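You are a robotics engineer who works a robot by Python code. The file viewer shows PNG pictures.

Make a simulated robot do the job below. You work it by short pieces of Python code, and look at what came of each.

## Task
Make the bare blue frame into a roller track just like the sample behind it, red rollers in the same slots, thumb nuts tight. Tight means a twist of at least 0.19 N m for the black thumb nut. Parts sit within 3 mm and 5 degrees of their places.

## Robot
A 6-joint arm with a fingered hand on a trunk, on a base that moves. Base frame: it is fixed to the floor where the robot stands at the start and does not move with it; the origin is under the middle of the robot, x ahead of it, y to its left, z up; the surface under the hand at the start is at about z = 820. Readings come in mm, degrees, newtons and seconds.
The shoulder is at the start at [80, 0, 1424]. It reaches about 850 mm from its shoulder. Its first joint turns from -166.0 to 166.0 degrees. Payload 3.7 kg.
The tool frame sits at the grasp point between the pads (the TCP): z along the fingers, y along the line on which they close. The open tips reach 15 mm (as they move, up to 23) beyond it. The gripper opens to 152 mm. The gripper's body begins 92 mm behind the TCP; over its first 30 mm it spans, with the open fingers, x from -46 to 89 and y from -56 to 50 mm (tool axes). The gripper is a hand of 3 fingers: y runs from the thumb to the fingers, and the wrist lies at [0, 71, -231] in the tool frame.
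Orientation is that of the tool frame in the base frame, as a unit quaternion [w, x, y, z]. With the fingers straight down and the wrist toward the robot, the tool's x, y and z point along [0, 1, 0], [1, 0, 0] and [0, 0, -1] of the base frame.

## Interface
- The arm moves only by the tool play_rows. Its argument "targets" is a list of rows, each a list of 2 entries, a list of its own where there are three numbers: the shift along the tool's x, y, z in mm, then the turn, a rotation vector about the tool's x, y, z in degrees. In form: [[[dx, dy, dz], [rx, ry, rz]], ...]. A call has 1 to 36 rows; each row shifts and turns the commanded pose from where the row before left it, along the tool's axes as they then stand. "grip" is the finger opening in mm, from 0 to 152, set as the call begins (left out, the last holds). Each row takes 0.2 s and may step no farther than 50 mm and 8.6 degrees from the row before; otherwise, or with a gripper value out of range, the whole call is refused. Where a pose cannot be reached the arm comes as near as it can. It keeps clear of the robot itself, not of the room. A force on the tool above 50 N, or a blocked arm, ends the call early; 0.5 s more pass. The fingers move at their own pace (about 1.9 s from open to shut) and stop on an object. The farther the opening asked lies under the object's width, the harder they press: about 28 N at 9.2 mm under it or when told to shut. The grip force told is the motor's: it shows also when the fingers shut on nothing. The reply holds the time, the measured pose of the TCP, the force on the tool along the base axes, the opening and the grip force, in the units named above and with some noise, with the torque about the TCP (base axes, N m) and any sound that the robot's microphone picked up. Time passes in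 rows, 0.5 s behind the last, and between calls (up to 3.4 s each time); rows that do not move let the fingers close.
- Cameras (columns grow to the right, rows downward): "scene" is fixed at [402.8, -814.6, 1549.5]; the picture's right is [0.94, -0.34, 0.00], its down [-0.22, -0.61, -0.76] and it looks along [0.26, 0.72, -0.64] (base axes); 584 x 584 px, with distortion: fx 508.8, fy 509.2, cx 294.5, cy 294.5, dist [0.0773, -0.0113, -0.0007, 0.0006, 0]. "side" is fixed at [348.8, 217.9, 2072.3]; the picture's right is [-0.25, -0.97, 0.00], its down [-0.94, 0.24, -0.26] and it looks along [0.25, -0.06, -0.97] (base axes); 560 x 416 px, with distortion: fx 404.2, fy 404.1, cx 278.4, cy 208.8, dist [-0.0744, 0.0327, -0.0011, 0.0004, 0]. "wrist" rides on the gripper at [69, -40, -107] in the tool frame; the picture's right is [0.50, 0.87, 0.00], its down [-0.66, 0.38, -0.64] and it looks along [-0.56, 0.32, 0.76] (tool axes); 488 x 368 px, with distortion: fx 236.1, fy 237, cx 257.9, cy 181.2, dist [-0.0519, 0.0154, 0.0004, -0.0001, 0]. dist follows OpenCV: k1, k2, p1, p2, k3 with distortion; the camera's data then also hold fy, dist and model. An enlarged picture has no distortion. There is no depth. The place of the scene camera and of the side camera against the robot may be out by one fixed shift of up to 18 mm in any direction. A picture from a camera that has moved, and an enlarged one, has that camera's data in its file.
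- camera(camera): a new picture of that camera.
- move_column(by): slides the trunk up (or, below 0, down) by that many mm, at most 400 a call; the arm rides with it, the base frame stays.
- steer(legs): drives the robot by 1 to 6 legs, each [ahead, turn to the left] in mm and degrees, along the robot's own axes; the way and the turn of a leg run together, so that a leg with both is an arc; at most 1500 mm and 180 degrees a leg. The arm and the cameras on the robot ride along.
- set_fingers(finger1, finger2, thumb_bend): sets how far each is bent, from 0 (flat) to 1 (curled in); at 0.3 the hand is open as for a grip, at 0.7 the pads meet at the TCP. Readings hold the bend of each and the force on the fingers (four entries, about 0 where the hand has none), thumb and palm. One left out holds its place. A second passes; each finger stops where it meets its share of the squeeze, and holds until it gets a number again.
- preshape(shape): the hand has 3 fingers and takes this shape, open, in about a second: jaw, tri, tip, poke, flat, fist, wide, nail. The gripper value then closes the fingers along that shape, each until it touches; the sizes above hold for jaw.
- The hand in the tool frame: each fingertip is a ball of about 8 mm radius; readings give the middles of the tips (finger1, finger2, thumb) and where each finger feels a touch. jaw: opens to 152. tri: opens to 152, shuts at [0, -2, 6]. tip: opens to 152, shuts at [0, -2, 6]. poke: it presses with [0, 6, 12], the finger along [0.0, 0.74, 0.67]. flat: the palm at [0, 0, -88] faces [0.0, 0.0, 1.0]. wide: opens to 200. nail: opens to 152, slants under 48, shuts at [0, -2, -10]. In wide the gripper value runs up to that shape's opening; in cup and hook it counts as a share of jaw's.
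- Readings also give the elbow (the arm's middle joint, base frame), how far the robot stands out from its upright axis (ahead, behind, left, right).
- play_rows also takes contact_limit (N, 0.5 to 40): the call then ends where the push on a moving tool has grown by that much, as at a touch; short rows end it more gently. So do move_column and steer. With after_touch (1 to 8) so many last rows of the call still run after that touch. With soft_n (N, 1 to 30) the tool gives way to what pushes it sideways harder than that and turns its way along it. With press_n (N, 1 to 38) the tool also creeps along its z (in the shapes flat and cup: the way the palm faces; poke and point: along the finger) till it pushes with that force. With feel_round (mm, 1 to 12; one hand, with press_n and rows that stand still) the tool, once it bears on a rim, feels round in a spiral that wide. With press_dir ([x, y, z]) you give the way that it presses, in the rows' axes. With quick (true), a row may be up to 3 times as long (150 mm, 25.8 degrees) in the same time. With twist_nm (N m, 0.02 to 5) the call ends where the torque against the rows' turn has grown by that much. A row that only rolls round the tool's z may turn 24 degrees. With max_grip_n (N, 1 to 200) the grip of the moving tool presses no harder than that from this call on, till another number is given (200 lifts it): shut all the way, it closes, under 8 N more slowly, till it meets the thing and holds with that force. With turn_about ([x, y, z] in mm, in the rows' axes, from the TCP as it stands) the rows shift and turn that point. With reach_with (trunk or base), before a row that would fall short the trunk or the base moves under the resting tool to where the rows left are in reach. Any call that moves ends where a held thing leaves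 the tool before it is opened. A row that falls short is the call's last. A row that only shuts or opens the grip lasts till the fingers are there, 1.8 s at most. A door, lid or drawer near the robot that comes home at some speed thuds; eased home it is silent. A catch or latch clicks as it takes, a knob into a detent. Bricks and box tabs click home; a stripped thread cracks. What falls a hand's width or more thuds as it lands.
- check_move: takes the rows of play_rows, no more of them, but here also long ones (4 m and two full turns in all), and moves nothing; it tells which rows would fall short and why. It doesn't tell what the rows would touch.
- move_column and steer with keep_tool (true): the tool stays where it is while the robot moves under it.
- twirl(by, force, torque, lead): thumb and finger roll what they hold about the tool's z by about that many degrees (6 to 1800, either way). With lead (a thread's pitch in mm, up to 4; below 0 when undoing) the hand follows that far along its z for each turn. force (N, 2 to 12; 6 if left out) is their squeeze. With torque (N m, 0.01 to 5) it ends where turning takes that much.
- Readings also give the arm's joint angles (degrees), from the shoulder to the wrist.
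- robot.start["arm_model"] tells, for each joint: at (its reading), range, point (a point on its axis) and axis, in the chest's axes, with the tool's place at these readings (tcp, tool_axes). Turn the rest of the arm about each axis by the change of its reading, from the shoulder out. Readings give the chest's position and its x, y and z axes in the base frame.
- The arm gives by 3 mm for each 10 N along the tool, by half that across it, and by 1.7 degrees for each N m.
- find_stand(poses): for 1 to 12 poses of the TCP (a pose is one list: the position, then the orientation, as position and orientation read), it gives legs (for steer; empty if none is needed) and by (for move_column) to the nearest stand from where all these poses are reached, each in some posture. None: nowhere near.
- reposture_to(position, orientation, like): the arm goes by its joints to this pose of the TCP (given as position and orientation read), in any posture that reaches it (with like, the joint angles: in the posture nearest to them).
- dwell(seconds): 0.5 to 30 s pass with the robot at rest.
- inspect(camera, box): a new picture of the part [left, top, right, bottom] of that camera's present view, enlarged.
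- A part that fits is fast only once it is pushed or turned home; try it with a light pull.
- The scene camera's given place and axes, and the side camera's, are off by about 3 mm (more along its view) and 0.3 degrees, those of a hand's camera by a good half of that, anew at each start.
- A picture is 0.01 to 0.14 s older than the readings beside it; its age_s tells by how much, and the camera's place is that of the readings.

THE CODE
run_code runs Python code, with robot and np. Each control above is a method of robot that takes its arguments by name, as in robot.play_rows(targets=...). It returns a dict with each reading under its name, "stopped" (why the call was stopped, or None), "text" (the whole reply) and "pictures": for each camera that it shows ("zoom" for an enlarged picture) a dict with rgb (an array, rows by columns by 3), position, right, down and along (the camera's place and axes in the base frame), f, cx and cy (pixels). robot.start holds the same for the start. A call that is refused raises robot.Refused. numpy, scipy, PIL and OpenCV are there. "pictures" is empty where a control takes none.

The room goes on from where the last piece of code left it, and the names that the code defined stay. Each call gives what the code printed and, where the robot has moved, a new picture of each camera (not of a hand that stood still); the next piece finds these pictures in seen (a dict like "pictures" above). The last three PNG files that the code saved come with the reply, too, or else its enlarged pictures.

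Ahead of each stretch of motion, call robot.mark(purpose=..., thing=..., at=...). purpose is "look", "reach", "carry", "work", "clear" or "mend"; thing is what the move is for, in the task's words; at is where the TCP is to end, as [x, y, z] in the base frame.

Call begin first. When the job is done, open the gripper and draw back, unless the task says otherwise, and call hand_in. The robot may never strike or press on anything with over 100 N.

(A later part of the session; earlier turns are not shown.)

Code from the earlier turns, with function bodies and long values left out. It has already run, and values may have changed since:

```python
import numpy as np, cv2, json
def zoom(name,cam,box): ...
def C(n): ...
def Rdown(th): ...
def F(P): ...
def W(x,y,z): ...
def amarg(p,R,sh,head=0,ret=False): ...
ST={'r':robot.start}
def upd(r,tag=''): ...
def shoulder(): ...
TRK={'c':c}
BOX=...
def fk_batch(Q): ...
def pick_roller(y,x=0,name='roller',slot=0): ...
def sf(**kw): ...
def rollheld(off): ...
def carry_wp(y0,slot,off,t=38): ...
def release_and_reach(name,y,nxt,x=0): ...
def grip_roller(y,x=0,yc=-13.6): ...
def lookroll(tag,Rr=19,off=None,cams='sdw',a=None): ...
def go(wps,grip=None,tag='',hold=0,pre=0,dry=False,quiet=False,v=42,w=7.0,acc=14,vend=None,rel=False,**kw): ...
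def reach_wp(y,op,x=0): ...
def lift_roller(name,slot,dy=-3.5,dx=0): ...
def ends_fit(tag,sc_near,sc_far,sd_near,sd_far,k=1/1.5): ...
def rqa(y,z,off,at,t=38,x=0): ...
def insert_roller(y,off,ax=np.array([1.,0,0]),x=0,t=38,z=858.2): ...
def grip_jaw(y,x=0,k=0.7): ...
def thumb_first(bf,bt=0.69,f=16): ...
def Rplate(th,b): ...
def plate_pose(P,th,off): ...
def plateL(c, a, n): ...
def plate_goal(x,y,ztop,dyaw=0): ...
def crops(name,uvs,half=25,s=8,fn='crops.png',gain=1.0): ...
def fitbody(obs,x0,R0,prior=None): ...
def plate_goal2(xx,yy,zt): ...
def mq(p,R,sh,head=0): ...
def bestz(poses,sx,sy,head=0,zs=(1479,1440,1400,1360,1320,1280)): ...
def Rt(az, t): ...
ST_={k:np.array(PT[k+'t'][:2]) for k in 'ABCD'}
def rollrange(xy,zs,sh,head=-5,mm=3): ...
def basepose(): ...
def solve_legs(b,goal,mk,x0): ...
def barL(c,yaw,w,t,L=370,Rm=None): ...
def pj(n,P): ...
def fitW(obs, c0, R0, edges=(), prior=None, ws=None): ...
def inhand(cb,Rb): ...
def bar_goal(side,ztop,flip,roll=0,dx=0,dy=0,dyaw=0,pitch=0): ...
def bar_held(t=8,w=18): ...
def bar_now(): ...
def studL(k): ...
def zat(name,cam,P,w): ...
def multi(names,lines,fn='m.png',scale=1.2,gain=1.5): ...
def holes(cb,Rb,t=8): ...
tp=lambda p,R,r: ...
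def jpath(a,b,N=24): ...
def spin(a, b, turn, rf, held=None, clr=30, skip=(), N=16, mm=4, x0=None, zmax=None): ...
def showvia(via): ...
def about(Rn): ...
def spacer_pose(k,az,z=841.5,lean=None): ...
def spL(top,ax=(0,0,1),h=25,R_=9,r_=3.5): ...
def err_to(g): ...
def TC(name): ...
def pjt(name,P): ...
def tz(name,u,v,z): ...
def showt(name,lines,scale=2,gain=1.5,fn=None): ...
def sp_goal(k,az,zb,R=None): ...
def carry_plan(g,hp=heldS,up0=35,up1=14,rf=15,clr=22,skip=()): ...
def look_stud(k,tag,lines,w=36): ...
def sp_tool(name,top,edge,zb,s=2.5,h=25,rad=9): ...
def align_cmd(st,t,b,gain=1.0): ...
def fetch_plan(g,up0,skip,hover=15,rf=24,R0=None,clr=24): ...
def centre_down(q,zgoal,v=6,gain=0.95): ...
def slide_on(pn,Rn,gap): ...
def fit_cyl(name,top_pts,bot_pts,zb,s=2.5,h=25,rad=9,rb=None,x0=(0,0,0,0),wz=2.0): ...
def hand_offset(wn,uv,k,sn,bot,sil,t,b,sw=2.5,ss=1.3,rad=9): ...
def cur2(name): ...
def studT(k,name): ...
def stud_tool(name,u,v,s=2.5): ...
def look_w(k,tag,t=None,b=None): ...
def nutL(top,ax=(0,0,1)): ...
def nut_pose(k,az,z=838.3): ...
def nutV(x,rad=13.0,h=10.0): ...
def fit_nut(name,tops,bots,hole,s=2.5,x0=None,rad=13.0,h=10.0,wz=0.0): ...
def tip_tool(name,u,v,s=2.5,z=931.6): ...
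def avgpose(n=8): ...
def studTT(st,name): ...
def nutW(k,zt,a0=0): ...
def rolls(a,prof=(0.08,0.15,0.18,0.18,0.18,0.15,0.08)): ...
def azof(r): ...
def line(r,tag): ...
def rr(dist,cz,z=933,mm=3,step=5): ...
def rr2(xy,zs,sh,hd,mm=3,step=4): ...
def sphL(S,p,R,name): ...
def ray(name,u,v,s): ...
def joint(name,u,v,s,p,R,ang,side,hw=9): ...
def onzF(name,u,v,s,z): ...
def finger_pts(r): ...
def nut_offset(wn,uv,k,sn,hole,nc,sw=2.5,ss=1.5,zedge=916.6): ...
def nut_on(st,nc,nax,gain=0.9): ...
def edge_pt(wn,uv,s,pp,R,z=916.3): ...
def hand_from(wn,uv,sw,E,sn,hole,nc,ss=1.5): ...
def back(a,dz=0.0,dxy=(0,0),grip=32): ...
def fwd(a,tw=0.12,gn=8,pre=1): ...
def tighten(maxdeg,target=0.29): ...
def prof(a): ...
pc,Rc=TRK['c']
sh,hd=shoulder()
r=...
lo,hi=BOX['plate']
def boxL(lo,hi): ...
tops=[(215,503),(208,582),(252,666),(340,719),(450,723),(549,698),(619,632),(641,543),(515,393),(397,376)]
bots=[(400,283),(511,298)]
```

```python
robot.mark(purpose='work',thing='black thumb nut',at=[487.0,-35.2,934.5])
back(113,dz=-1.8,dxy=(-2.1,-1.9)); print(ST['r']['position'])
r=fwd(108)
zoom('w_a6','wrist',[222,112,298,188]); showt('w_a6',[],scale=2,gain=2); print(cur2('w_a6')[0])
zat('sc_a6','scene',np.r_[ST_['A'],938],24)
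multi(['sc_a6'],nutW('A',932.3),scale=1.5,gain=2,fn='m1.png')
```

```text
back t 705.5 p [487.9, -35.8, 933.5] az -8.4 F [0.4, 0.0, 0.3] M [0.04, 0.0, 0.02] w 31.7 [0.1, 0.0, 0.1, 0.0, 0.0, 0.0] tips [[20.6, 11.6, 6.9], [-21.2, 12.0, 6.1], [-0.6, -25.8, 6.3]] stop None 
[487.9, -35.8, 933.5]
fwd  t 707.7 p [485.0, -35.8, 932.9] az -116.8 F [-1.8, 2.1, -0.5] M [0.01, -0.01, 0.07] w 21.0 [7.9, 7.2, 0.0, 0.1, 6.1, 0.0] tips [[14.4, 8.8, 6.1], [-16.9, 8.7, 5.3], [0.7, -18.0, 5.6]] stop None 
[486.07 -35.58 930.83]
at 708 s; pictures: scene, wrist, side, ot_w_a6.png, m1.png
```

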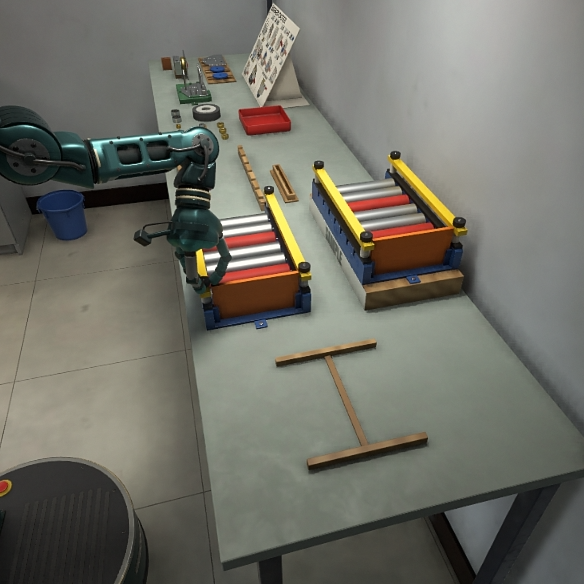

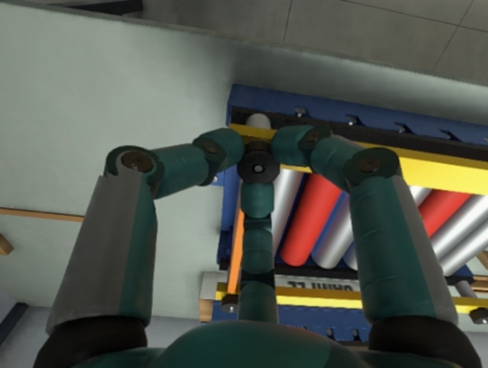

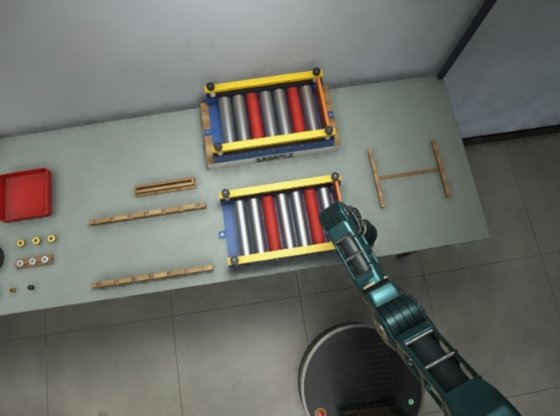

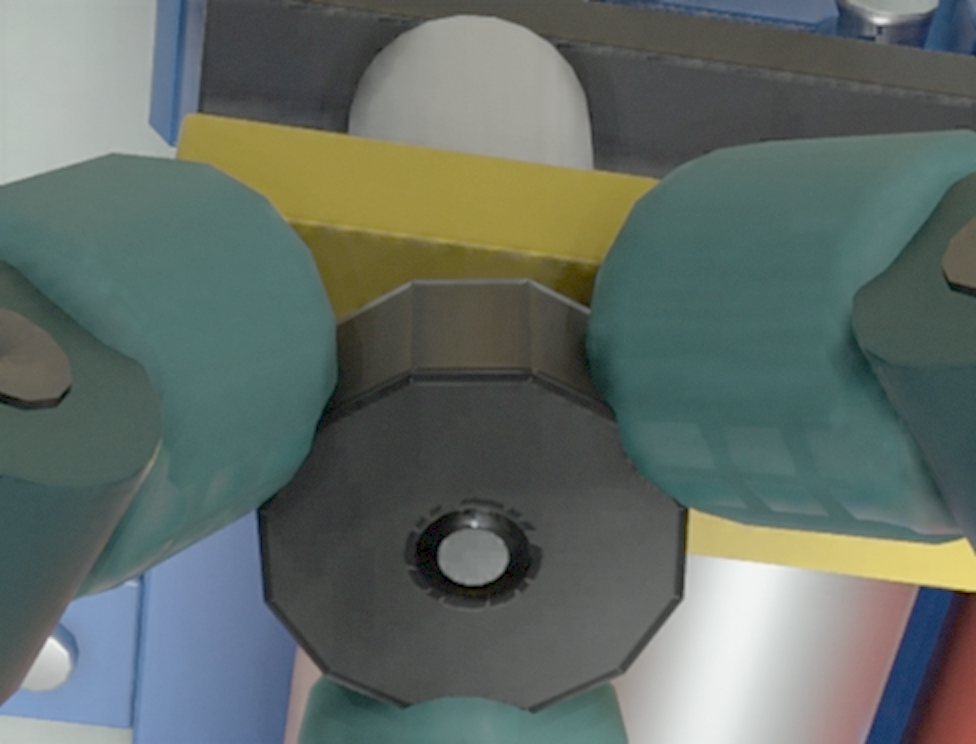

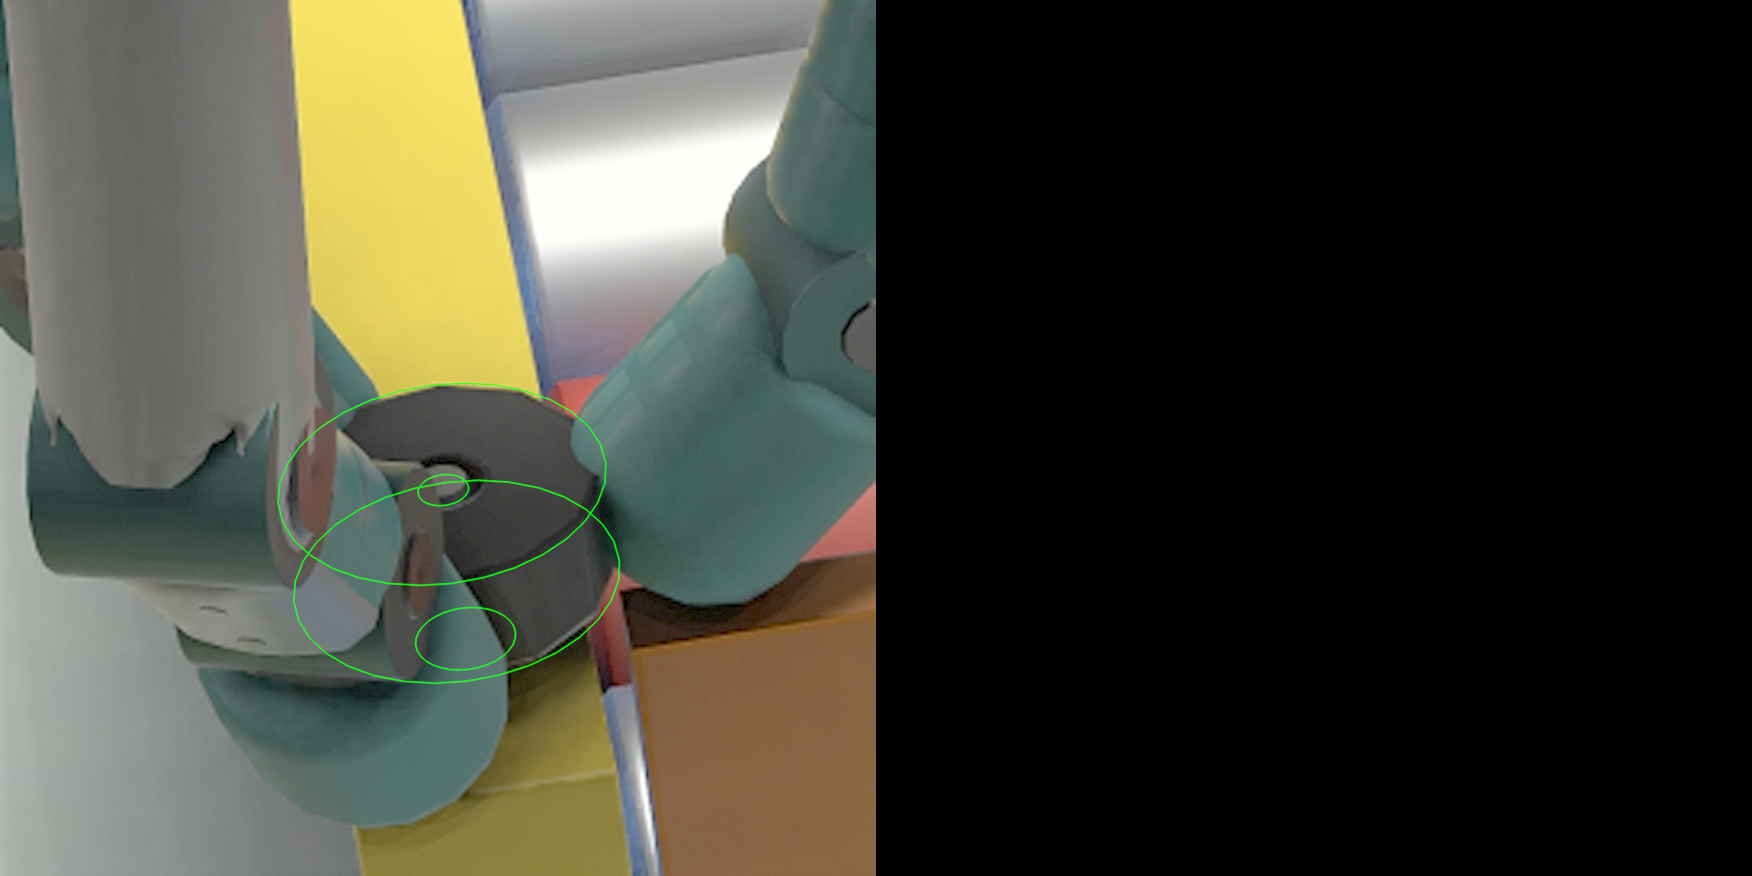

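```python
zat('sc_p2','scene',W(85,-168,915),20); zat('sd_p2','side',W(85,-168,915),20)
multi(['sc_p2','sd_p2'],[],scale=1.5,gain=1.5,fn='m1.png')
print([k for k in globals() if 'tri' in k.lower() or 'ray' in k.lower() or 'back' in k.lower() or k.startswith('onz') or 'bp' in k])
```

```text
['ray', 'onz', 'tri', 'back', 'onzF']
at 708 s; pictures: m1.png
```

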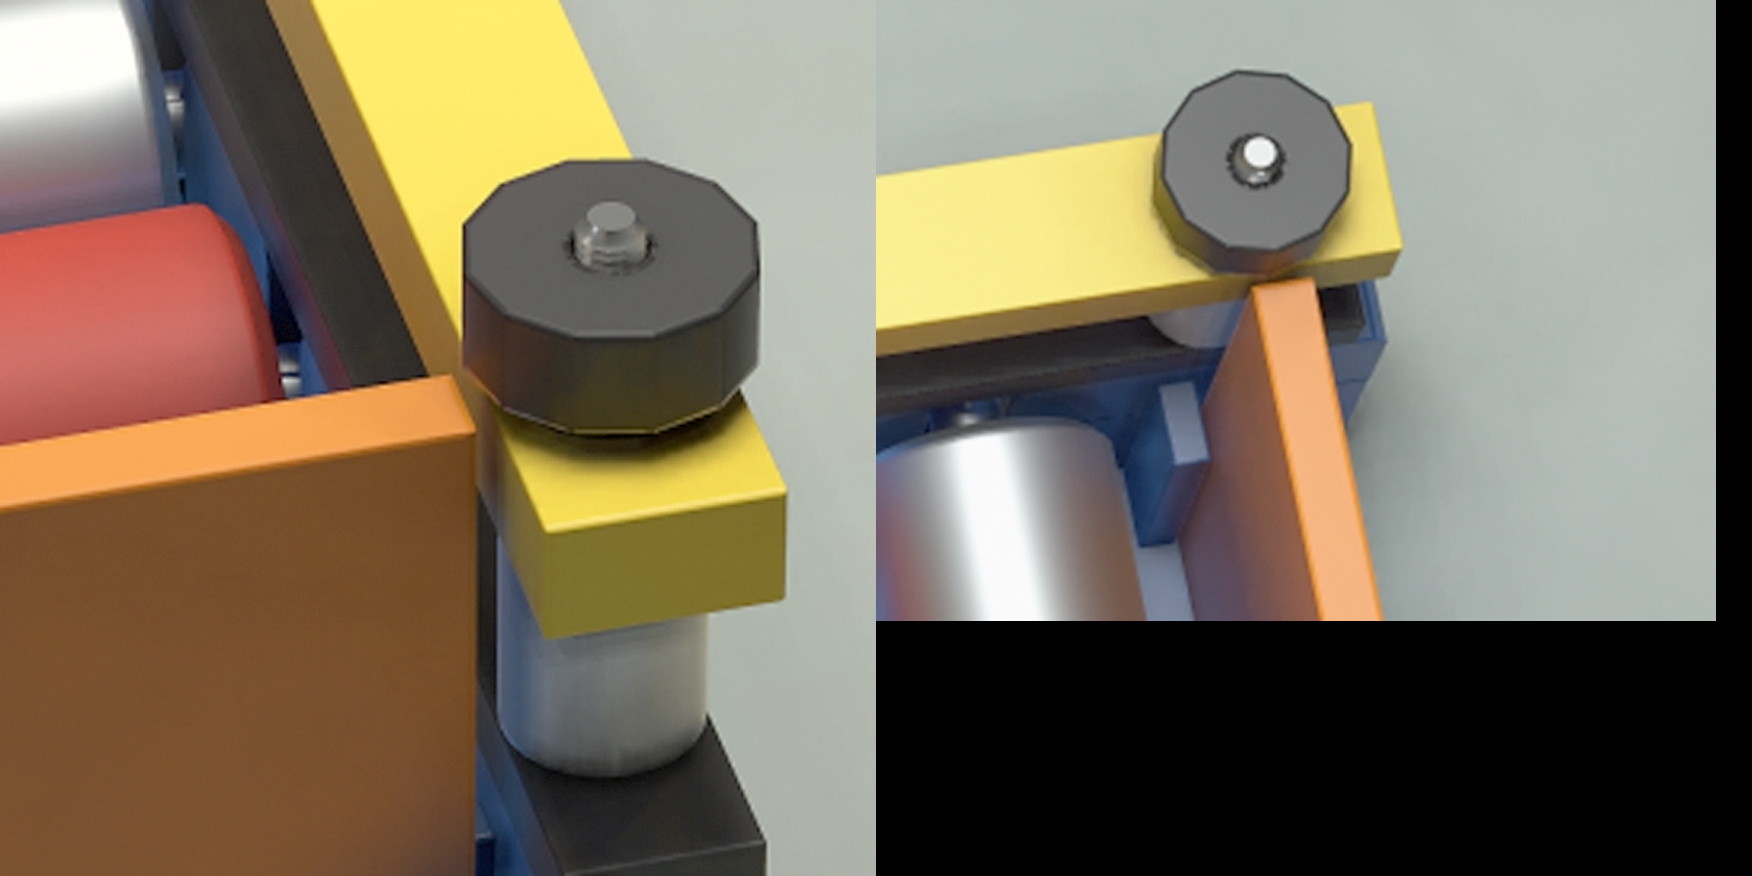

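```python
f=lambda u,v:((u+.5)/1.5-.5,(v+.5)/1.5-.5)
def tri2(a,b):
    A=np.zeros((3,3)); y=np.zeros(3)
    for n,uv in (a,b):
        c_=C(n); u,v=f(*uv)
        d=np.array(c_['along'])+np.array(c_['right'])*(u-c_['cx'])/c_['f']+np.array(c_['down'])*(v-c_['cy'])/c_['f']; d/=np.linalg.norm(d)
        M=np.eye(3)-np.outer(d,d); A+=M; y+=M@np.array(c_['position'])
    return np.linalg.solve(A,y)
for nm,a,b in [('plate out',(475,432),(1311-876,279)),('plate in',(451,376),(1253-876,287)),('rail in',(548,529),(1402-876,248)),('rail out',(787,489),(1371-876,102)),('stud',(611,215),(1260-876,152))]:
    print(nm,F(tri2(('sc_p2',a),('sd_p2',b))))
```

```text
plate out [  87.82 -171.43  917.1 ]
plate in [  87.85 -163.66  917.23]
rail in [  90.56 -184.33  916.04]
rail out [ 111.13 -184.28  916.12]
stud [ 101.17 -165.08  932.47]
at 708 s; pictures: none, as the robot has not moved
```

```python
back(108,dz=-1.4); r=fwd(108)
zat('sc_a7','scene',np.r_[ST_['A'],938],24)
if not r['stopped']:
    back(108); r=fwd(108)
zoom('w_a8','wrist',[222,112,298,188]); showt('w_a8',[],scale=2,gain=2); print(cur2('w_a8')[0])
zat('sc_a8','scene',np.r_[ST_['A'],938],24)
multi(['sc_a7','sc_a8'],nutW('A',931.8),scale=1.5,gain=2,fn='m1.png')
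```

```text
back t 710.4 p [488.1, -35.6, 935.3] az -8.8 F [-0.1, 0.1, -0.4] M [0.02, 0.0, -0.02] w 31.7 [0.0, 0.1, 0.0, 0.0, 0.1, 0.0] tips [[20.5, 11.9, 5.8], [-20.7, 11.9, 6.8], [0.0, -25.2, 6.0]] stop None 
fwd  t 712.5 p [486.6, -36.4, 935.8] az -117.0 F [-1.4, 0.4, 0.1] M [0.01, 0.0, 0.02] w 20.0 [7.7, 6.8, 0.0, 0.1, 5.9, 0.0] tips [[16.6, 8.9, 6.3], [-15.4, 8.9, 5.6], [-0.3, -17.0, 5.7]] stop None 
back t 715.0 p [488.3, -35.9, 937.0] az -8.5 F [0.4, -0.4, -0.7] M [-0.02, 0.0, -0.01] w 33.2 [0.0, 0.0, 0.0, 0.0, 0.0, 0.1] tips [[21.3, 12.1, 6.3], [-20.9, 11.1, 5.3], [-0.2, -24.3, 5.9]] stop None 
fwd  t 717.2 p [485.8, -36.4, 933.6] az -116.7 F [-1.2, 1.7, 0.1] M [0.03, -0.03, 0.04] w 20.9 [5.4, 7.9, 0.0, 0.1, 7.1, 0.0] tips [[15.7, 8.4, 5.3], [-15.9, 8.8, 5.5], [-0.2, -16.2, 6.0]] stop None 
[486.68 -34.31 933.46]
at 717 s; pictures: scene, wrist, side, ot_w_a8.png, m1.png
```

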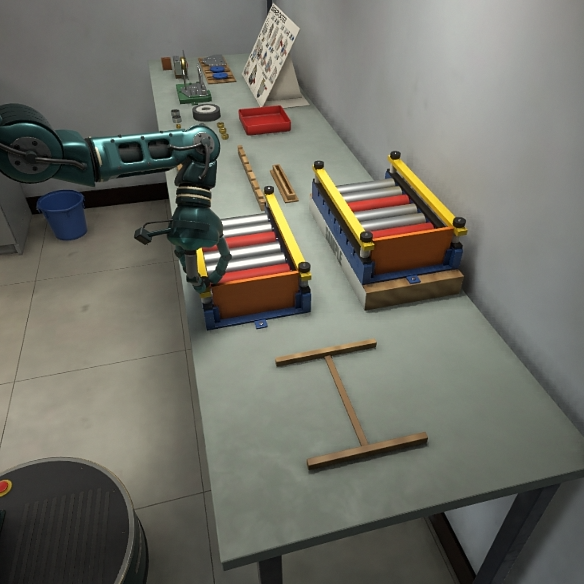

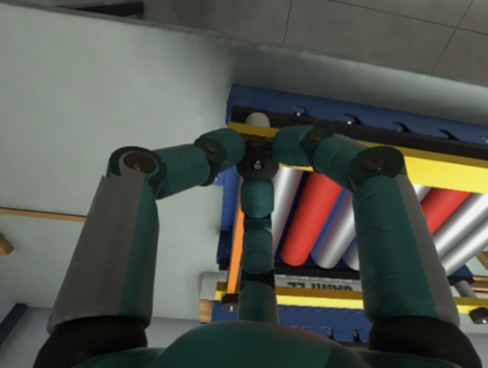

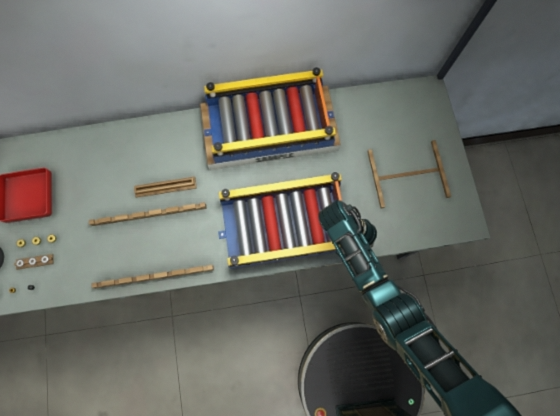

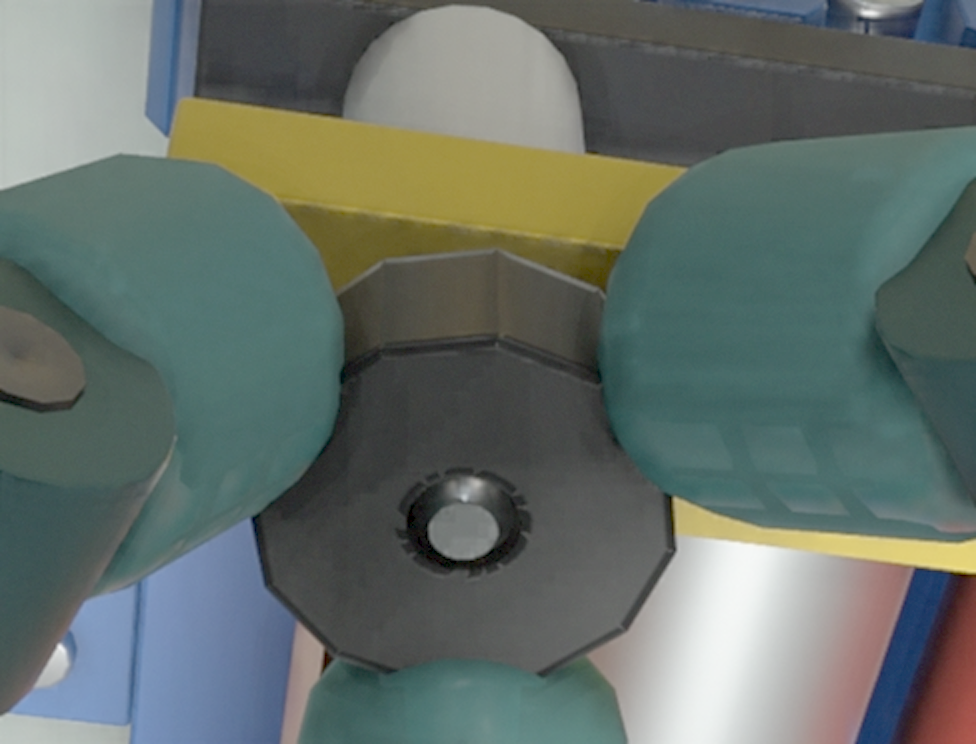

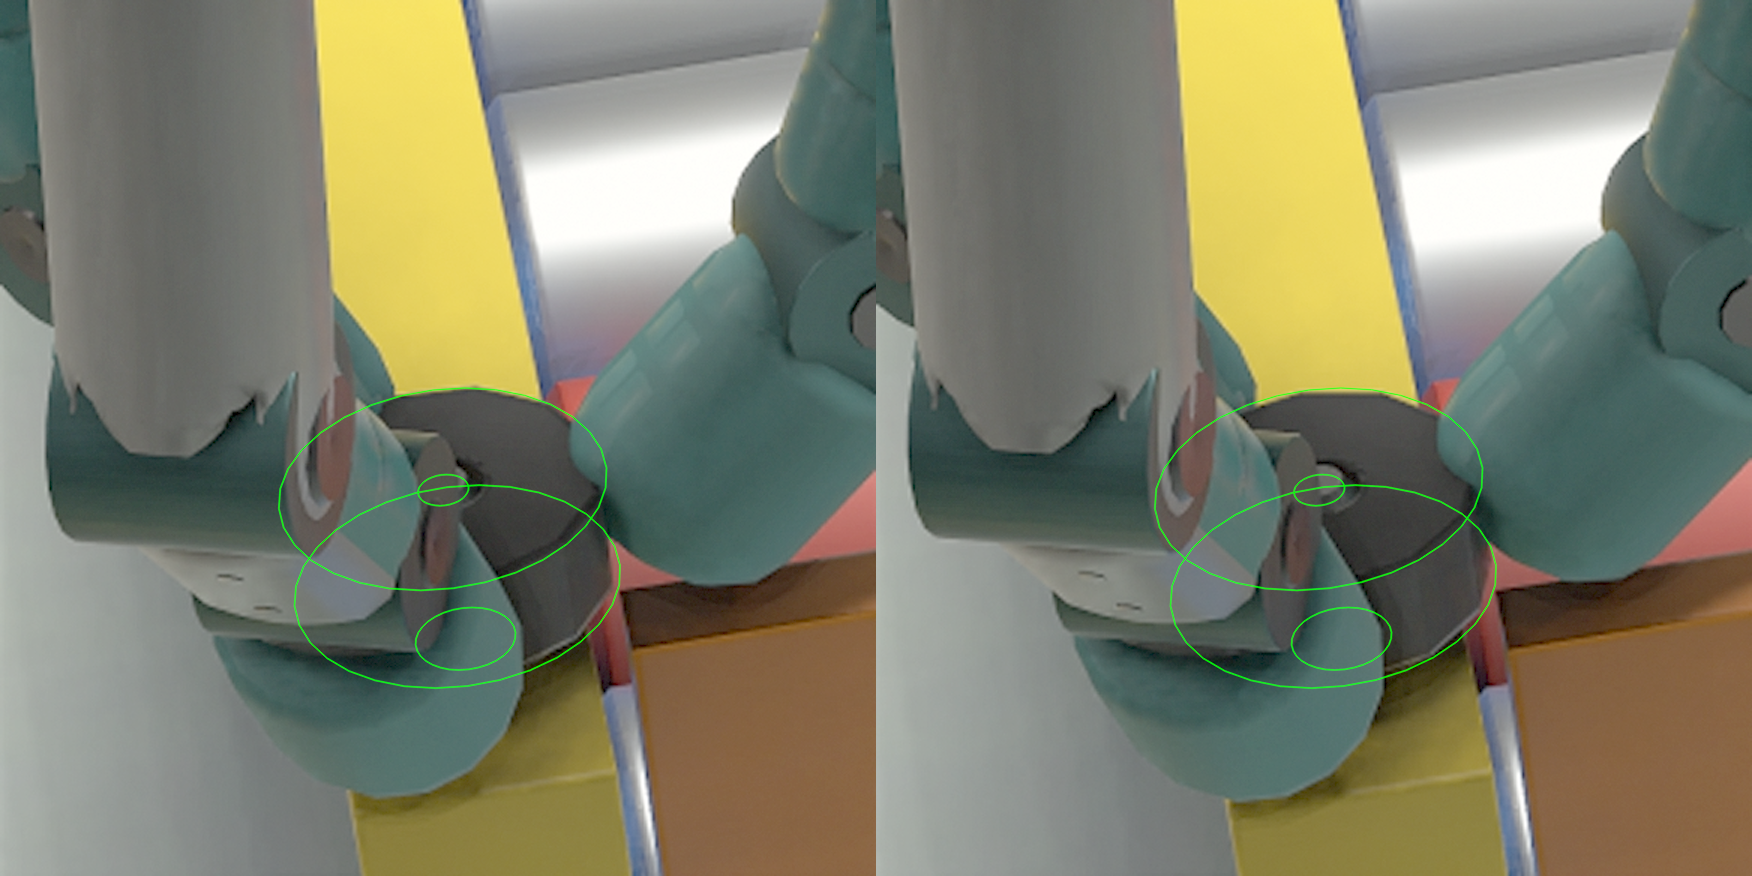

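```python
a6=fit_nut('w_a6',[(260,512),(266,598),(326,671),(409,707),(532,712),(622,671),(682,594),(688,508),(530,374),(411,376)],[(414,280),(527,280)],[(473,553)],s=2,x0=(0,0,3),wz=0.3)
a8=fit_nut('w_a8',[(253,520),(266,588),(331,656),(625,630),(674,549),(497,340),(380,350)],[(385,260),(496,249),(600,290)],[(464,521)],s=2,x0=(0,0,3),wz=0.3)
a4=fit_nut('w_a4',[(215,503),(208,582),(252,666),(340,719),(450,723),(549,698),(619,632),(641,543),(515,393),(397,376)],[(400,283),(511,298)],[(423,562)],s=2,x0=(0,0,3),wz=0.3)
a3=fit_nut('w_a3',[(262,507),(259,575),(308,655),(397,699),(528,698),(603,676),(671,610),(690,519),(556,372),(439,362)],[(438,269),(551,280)],[(472,546)],s=2,x0=(0,0,3),wz=0.3)
# hand height from fixed features in the wrist pictures: rail's near top edge
for n in ['w_a4','w_a6','w_a8']: print(n,cur2(n)[0])
```

```text
top [-0.42  1.15  1.19] axis [ 1.  -0.8] collar bottom [-0.2   0.98 14.19] rms px 1.37
top [-0.12  0.44  3.09] axis [-0.2 -1.4] collar bottom [-0.16  0.13 16.08] rms px 2.33
top [-1.92 -1.31  0.22] axis [-0.1 -1.2] collar bottom [-1.95 -1.59 13.22] rms px 1.32
top [0.06 1.01 1.02] axis [ 1.7 -1.7] collar bottom [ 0.43  0.63 14.01] rms px 3.08
w_a4 [486.56 -32.72 929.99]
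w_a6 [486.07 -35.58 930.83]
w_a8 [486.68 -34.31 933.46]
at 717 s; pictures: none, as the robot has not moved
```

```python
for i in range(6):
    back(108,dz=1.0 if i==3 else 0); r=fwd(108)
    if r['stopped'] or r['gripper_width']<14: break
zoom('w_a9','wrist',[222,112,298,188]); showt('w_a9',[],scale=2,gain=2); print(cur2('w_a9')[0])
zat('sc_a9','scene',np.r_[ST_['A'],938],24)
multi(['sc_a9'],nutW('A',930.2),scale=1.5,gain=2,fn='m1.png')
```

```text
back t 719.7 p [487.8, -35.2, 935.5] az -8.6 F [0.2, -0.2, 0.8] M [-0.01, 0.04, 0.0] w 32.0 [0.0, 0.0, 0.1, 0.0, 0.0, 0.0] tips [[20.7, 12.0, 6.2], [-21.0, 12.7, 6.1], [0.7, -24.5, 5.9]] stop None 
fwd  t 721.9 p [485.7, -36.1, 934.3] az -116.7 F [-1.6, 3.7, 0.8] M [0.06, 0.01, 0.02] w 19.2 [7.1, 9.3, 0.0, 0.0, 6.9, 0.0] tips [[15.2, 9.1, 5.2], [-16.1, 9.6, 6.6], [0.1, -17.1, 5.4]] stop None 
back t 724.5 p [488.8, -36.2, 934.5] az -8.4 F [-1.2, 0.2, -0.8] M [0.06, -0.02, -0.03] w 31.2 [0.0, 0.0, 0.0, 0.1, 0.1, 0.0] tips [[20.9, 12.1, 6.4], [-21.4, 12.5, 6.4], [-0.3, -24.0, 5.8]] stop None 
fwd  t 726.8 p [487.2, -36.7, 935.0] az -116.8 F [-1.8, -0.9, 0.8] M [-0.01, 0.0, 0.01] w 20.7 [8.1, 7.7, 0.0, 0.0, 6.7, 0.0] tips [[15.7, 9.1, 6.0], [-15.8, 9.2, 5.6], [0.0, -16.7, 5.1]] stop None 
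back t 729.3 p [489.3, -35.0, 936.6] az -8.5 F [-0.7, -0.3, 0.2] M [-0.02, 0.01, 0.02] w 31.1 [0.0, 0.0, 0.1, 0.0, 0.0, 0.0] tips [[19.6, 11.5, 5.8], [-21.3, 11.9, 6.9], [-0.3, -23.6, 6.2]] stop None 
fwd  t 732.0 p [486.2, -35.7, 934.5] az -116.7 F [0.1, 4.4, 0.4] M [0.05, -0.01, 0.03] w 19.6 [9.0, 8.8, 0.0, 0.0, 6.0, 0.0] tips [[16.0, 9.4, 5.8], [-16.1, 8.7, 6.6], [-0.3, -16.6, 6.6]] stop None 
back t 735.1 p [488.2, -36.0, 934.1] az -8.4 F [-1.3, 0.9, 0.4] M [0.01, -0.03, -0.03] w 33.1 [0.1, 0.0, 0.0, 0.0, 0.0, 0.1] tips [[22.9, 11.7, 6.4], [-20.8, 12.4, 6.2], [0.3, -23.7, 6.2]] stop None 
fwd  t 737.2 p [484.6, -34.5, 932.8] az -116.8 F [-1.0, 2.8, 0.2] M [0.01, -0.02, 0.03] w 20.3 [6.4, 7.9, 0.1, 0.1, 6.1, 0.1] tips [[15.2, 9.2, 6.3], [-16.0, 9.1, 6.1], [0.0, -17.9, 6.2]] stop None 
back t 739.7 p [486.5, -36.7, 934.8] az -8.5 F [-0.9, 1.4, -0.4] M [0.05, 0.0, -0.02] w 31.4 [0.0, 0.0, 0.0, 0.0, 0.0, 0.1] tips [[20.4, 11.4, 6.0], [-21.3, 12.2, 7.0], [0.1, -24.0, 6.0]] stop None 
fwd  t 741.7 p [484.6, -35.4, 933.3] az -116.6 F [-1.8, 2.5, -0.1] M [0.02, -0.01, 0.03] w 21.0 [7.6, 6.9, 0.0, 0.0, 5.7, 0.0] tips [[15.2, 9.5, 5.8], [-16.6, 10.2, 6.3], [0.3, -17.4, 6.8]] stop None 
back t 744.3 p [487.8, -34.8, 933.1] az -8.4 F [0.3, 0.0, -0.2] M [0.01, 0.01, -0.01] w 32.4 [0.0, 0.1, 0.0, 0.1, 0.0, 0.1] tips [[20.8, 11.9, 6.7], [-20.6, 12.1, 5.8], [-0.6, -24.2, 5.8]] stop None 
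fwd  t 746.6 p [485.7, -35.9, 934.5] az -116.7 F [-1.1, 3.9, 0.2] M [0.04, 0.01, 0.01] w 20.7 [7.9, 7.6, 0.0, 0.0, 6.1, 0.0] tips [[16.4, 9.6, 6.6], [-15.7, 9.9, 6.2], [0.8, -17.1, 6.2]] stop None 
[486.45 -35.39 931.54]
at 747 s; pictures: scene, wrist, side, ot_w_a9.png, m1.png
```

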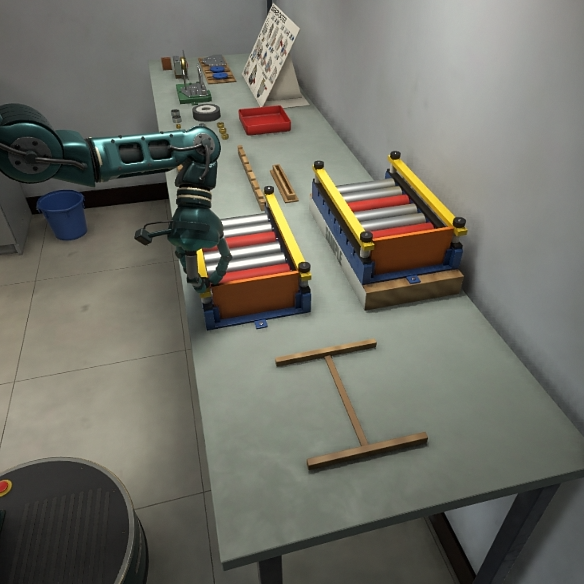

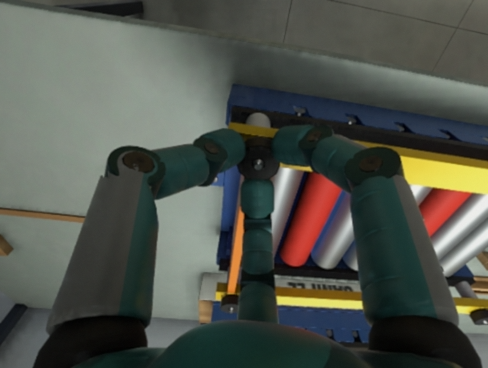

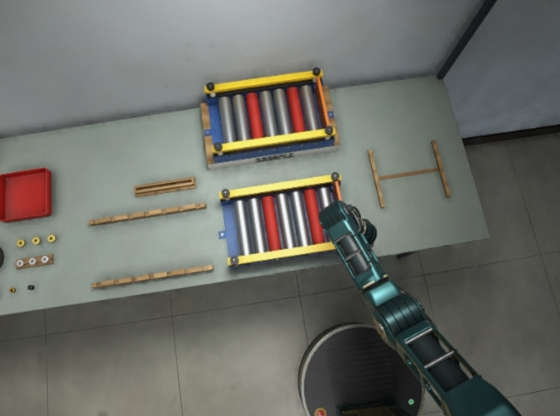

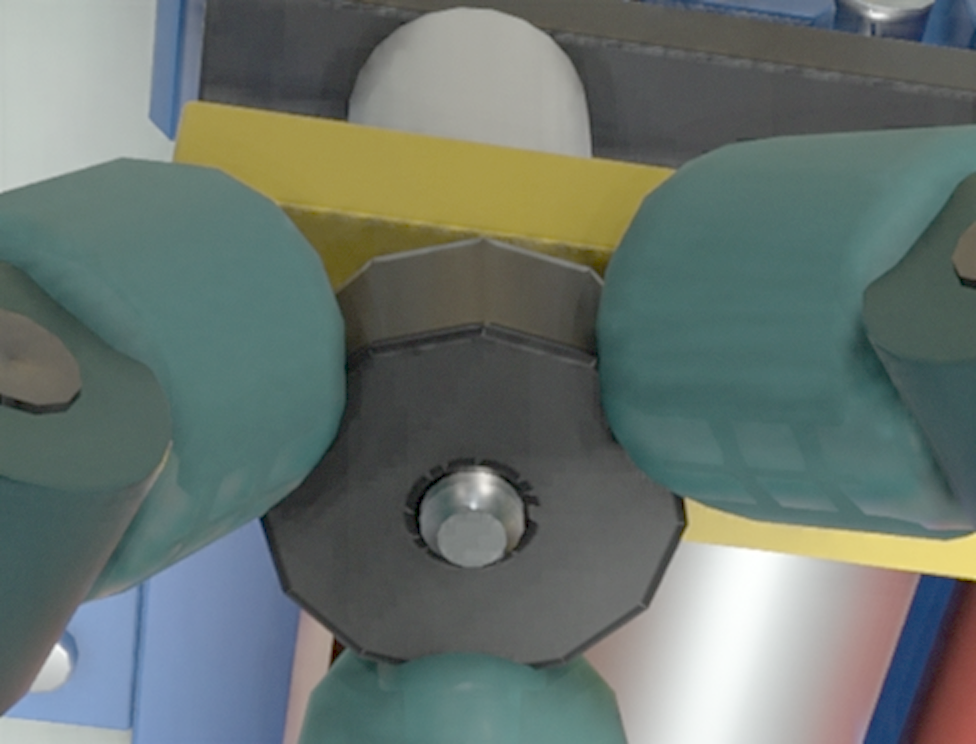

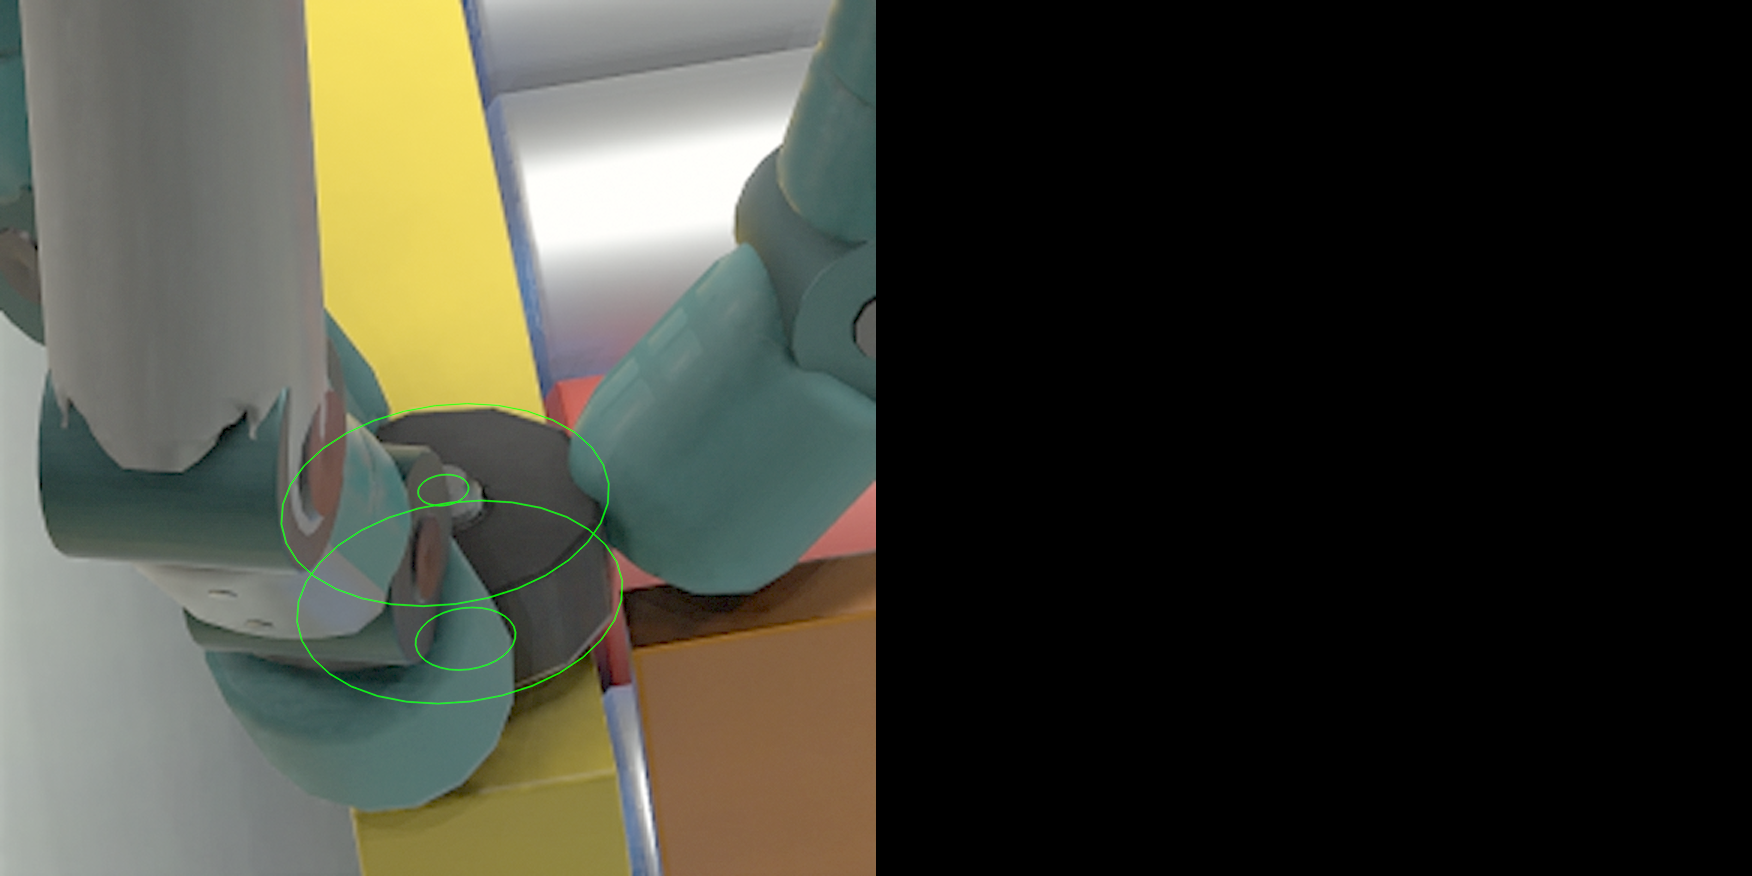

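```python
for i in range(4):
    back(108,dxy=(0.5,0.4) if i==0 else (0,0)); r=fwd(108,tw=0.11)
    if r['stopped'] or r['gripper_width']<14 or r['moment'][2]>0.08: break
zoom('w_a10','wrist',[222,112,298,188]); showt('w_a10',[],scale=2,gain=2); print(cur2('w_a10')[0])
zat('sc_a10','scene',np.r_[ST_['A'],938],24)
multi(['sc_a10'],nutW('A',929.3),scale=1.5,gain=2,fn='m1.png')
```

```text
back t 749.7 p [486.8, -35.1, 934.8] az -8.3 F [0.4, -0.1, -0.4] M [0.02, -0.02, 0.01] w 33.6 [0.1, 0.1, 0.1, 0.0, 0.1, 0.1] tips [[21.2, 12.3, 5.9], [-20.9, 12.2, 5.7], [0.3, -23.0, 4.6]] stop None 
fwd  t 751.8 p [485.8, -34.4, 934.0] az -116.7 F [-0.5, 3.4, -0.6] M [0.01, -0.01, 0.02] w 23.8 [6.7, 6.9, 0.0, 0.0, 4.7, 0.0] tips [[15.3, 8.4, 5.3], [-15.7, 9.0, 5.0], [0.4, -17.5, 4.8]] stop None 
back t 754.2 p [487.0, -36.1, 935.0] az -8.6 F [0.1, -0.1, 0.6] M [0.02, 0.0, 0.01] w 32.0 [0.0, 0.0, 0.0, 0.0, 0.1, 0.0] tips [[20.2, 12.0, 6.7], [-21.1, 11.9, 6.3], [0.4, -24.0, 5.8]] stop None 
fwd  t 756.4 p [486.0, -35.4, 933.4] az -116.5 F [-1.3, 0.9, 0.2] M [-0.02, -0.02, 0.01] w 20.6 [5.6, 7.0, 0.0, 0.1, 6.6, 0.1] tips [[15.7, 9.1, 5.4], [-15.3, 9.6, 6.1], [0.1, -17.7, 6.1]] stop None 
back t 759.0 p [487.6, -35.6, 936.0] az -8.6 F [-0.3, -0.6, 0.1] M [0.02, 0.0, -0.02] w 30.5 [0.1, 0.0, 0.0, 0.0, 0.0, 0.0] tips [[20.9, 12.1, 6.1], [-21.0, 12.5, 5.1], [-0.4, -24.5, 6.0]] stop None 
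fwd  t 761.0 p [484.0, -36.8, 933.7] az -116.5 F [-1.1, -0.4, 1.4] M [-0.02, 0.04, 0.07] w 18.2 [7.8, 6.4, 0.0, 0.0, 9.2, 0.0] tips [[16.2, 8.8, 6.3], [-16.6, 9.9, 6.4], [-0.1, -15.9, 6.4]] stop None 
back t 763.5 p [487.8, -35.8, 933.9] az -8.6 F [0.2, -0.5, 0.4] M [0.0, 0.01, 0.03] w 30.8 [0.1, 0.0, 0.1, 0.0, 0.0, 0.1] tips [[20.9, 11.8, 6.5], [-21.1, 13.0, 5.9], [0.0, -24.7, 6.6]] stop None 
fwd  t 765.8 p [483.7, -36.8, 932.5] az -75.4 F [-1.0, 1.2, -0.6] M [0.02, -0.05, 0.04] w 19.0 [6.3, 8.9, 0.0, 0.0, 6.1, 0.1] tips [[14.5, 7.9, 6.1], [-18.1, 9.7, 6.2], [-0.1, -15.7, 5.7]] stop stopped in row 5: the torque grew by the amount asked; the commanded pose is now the measured one 
[484.83 -35.95 931.95]
at 766 s; pictures: scene, wrist, side, ot_w_a10.png, m1.png
```

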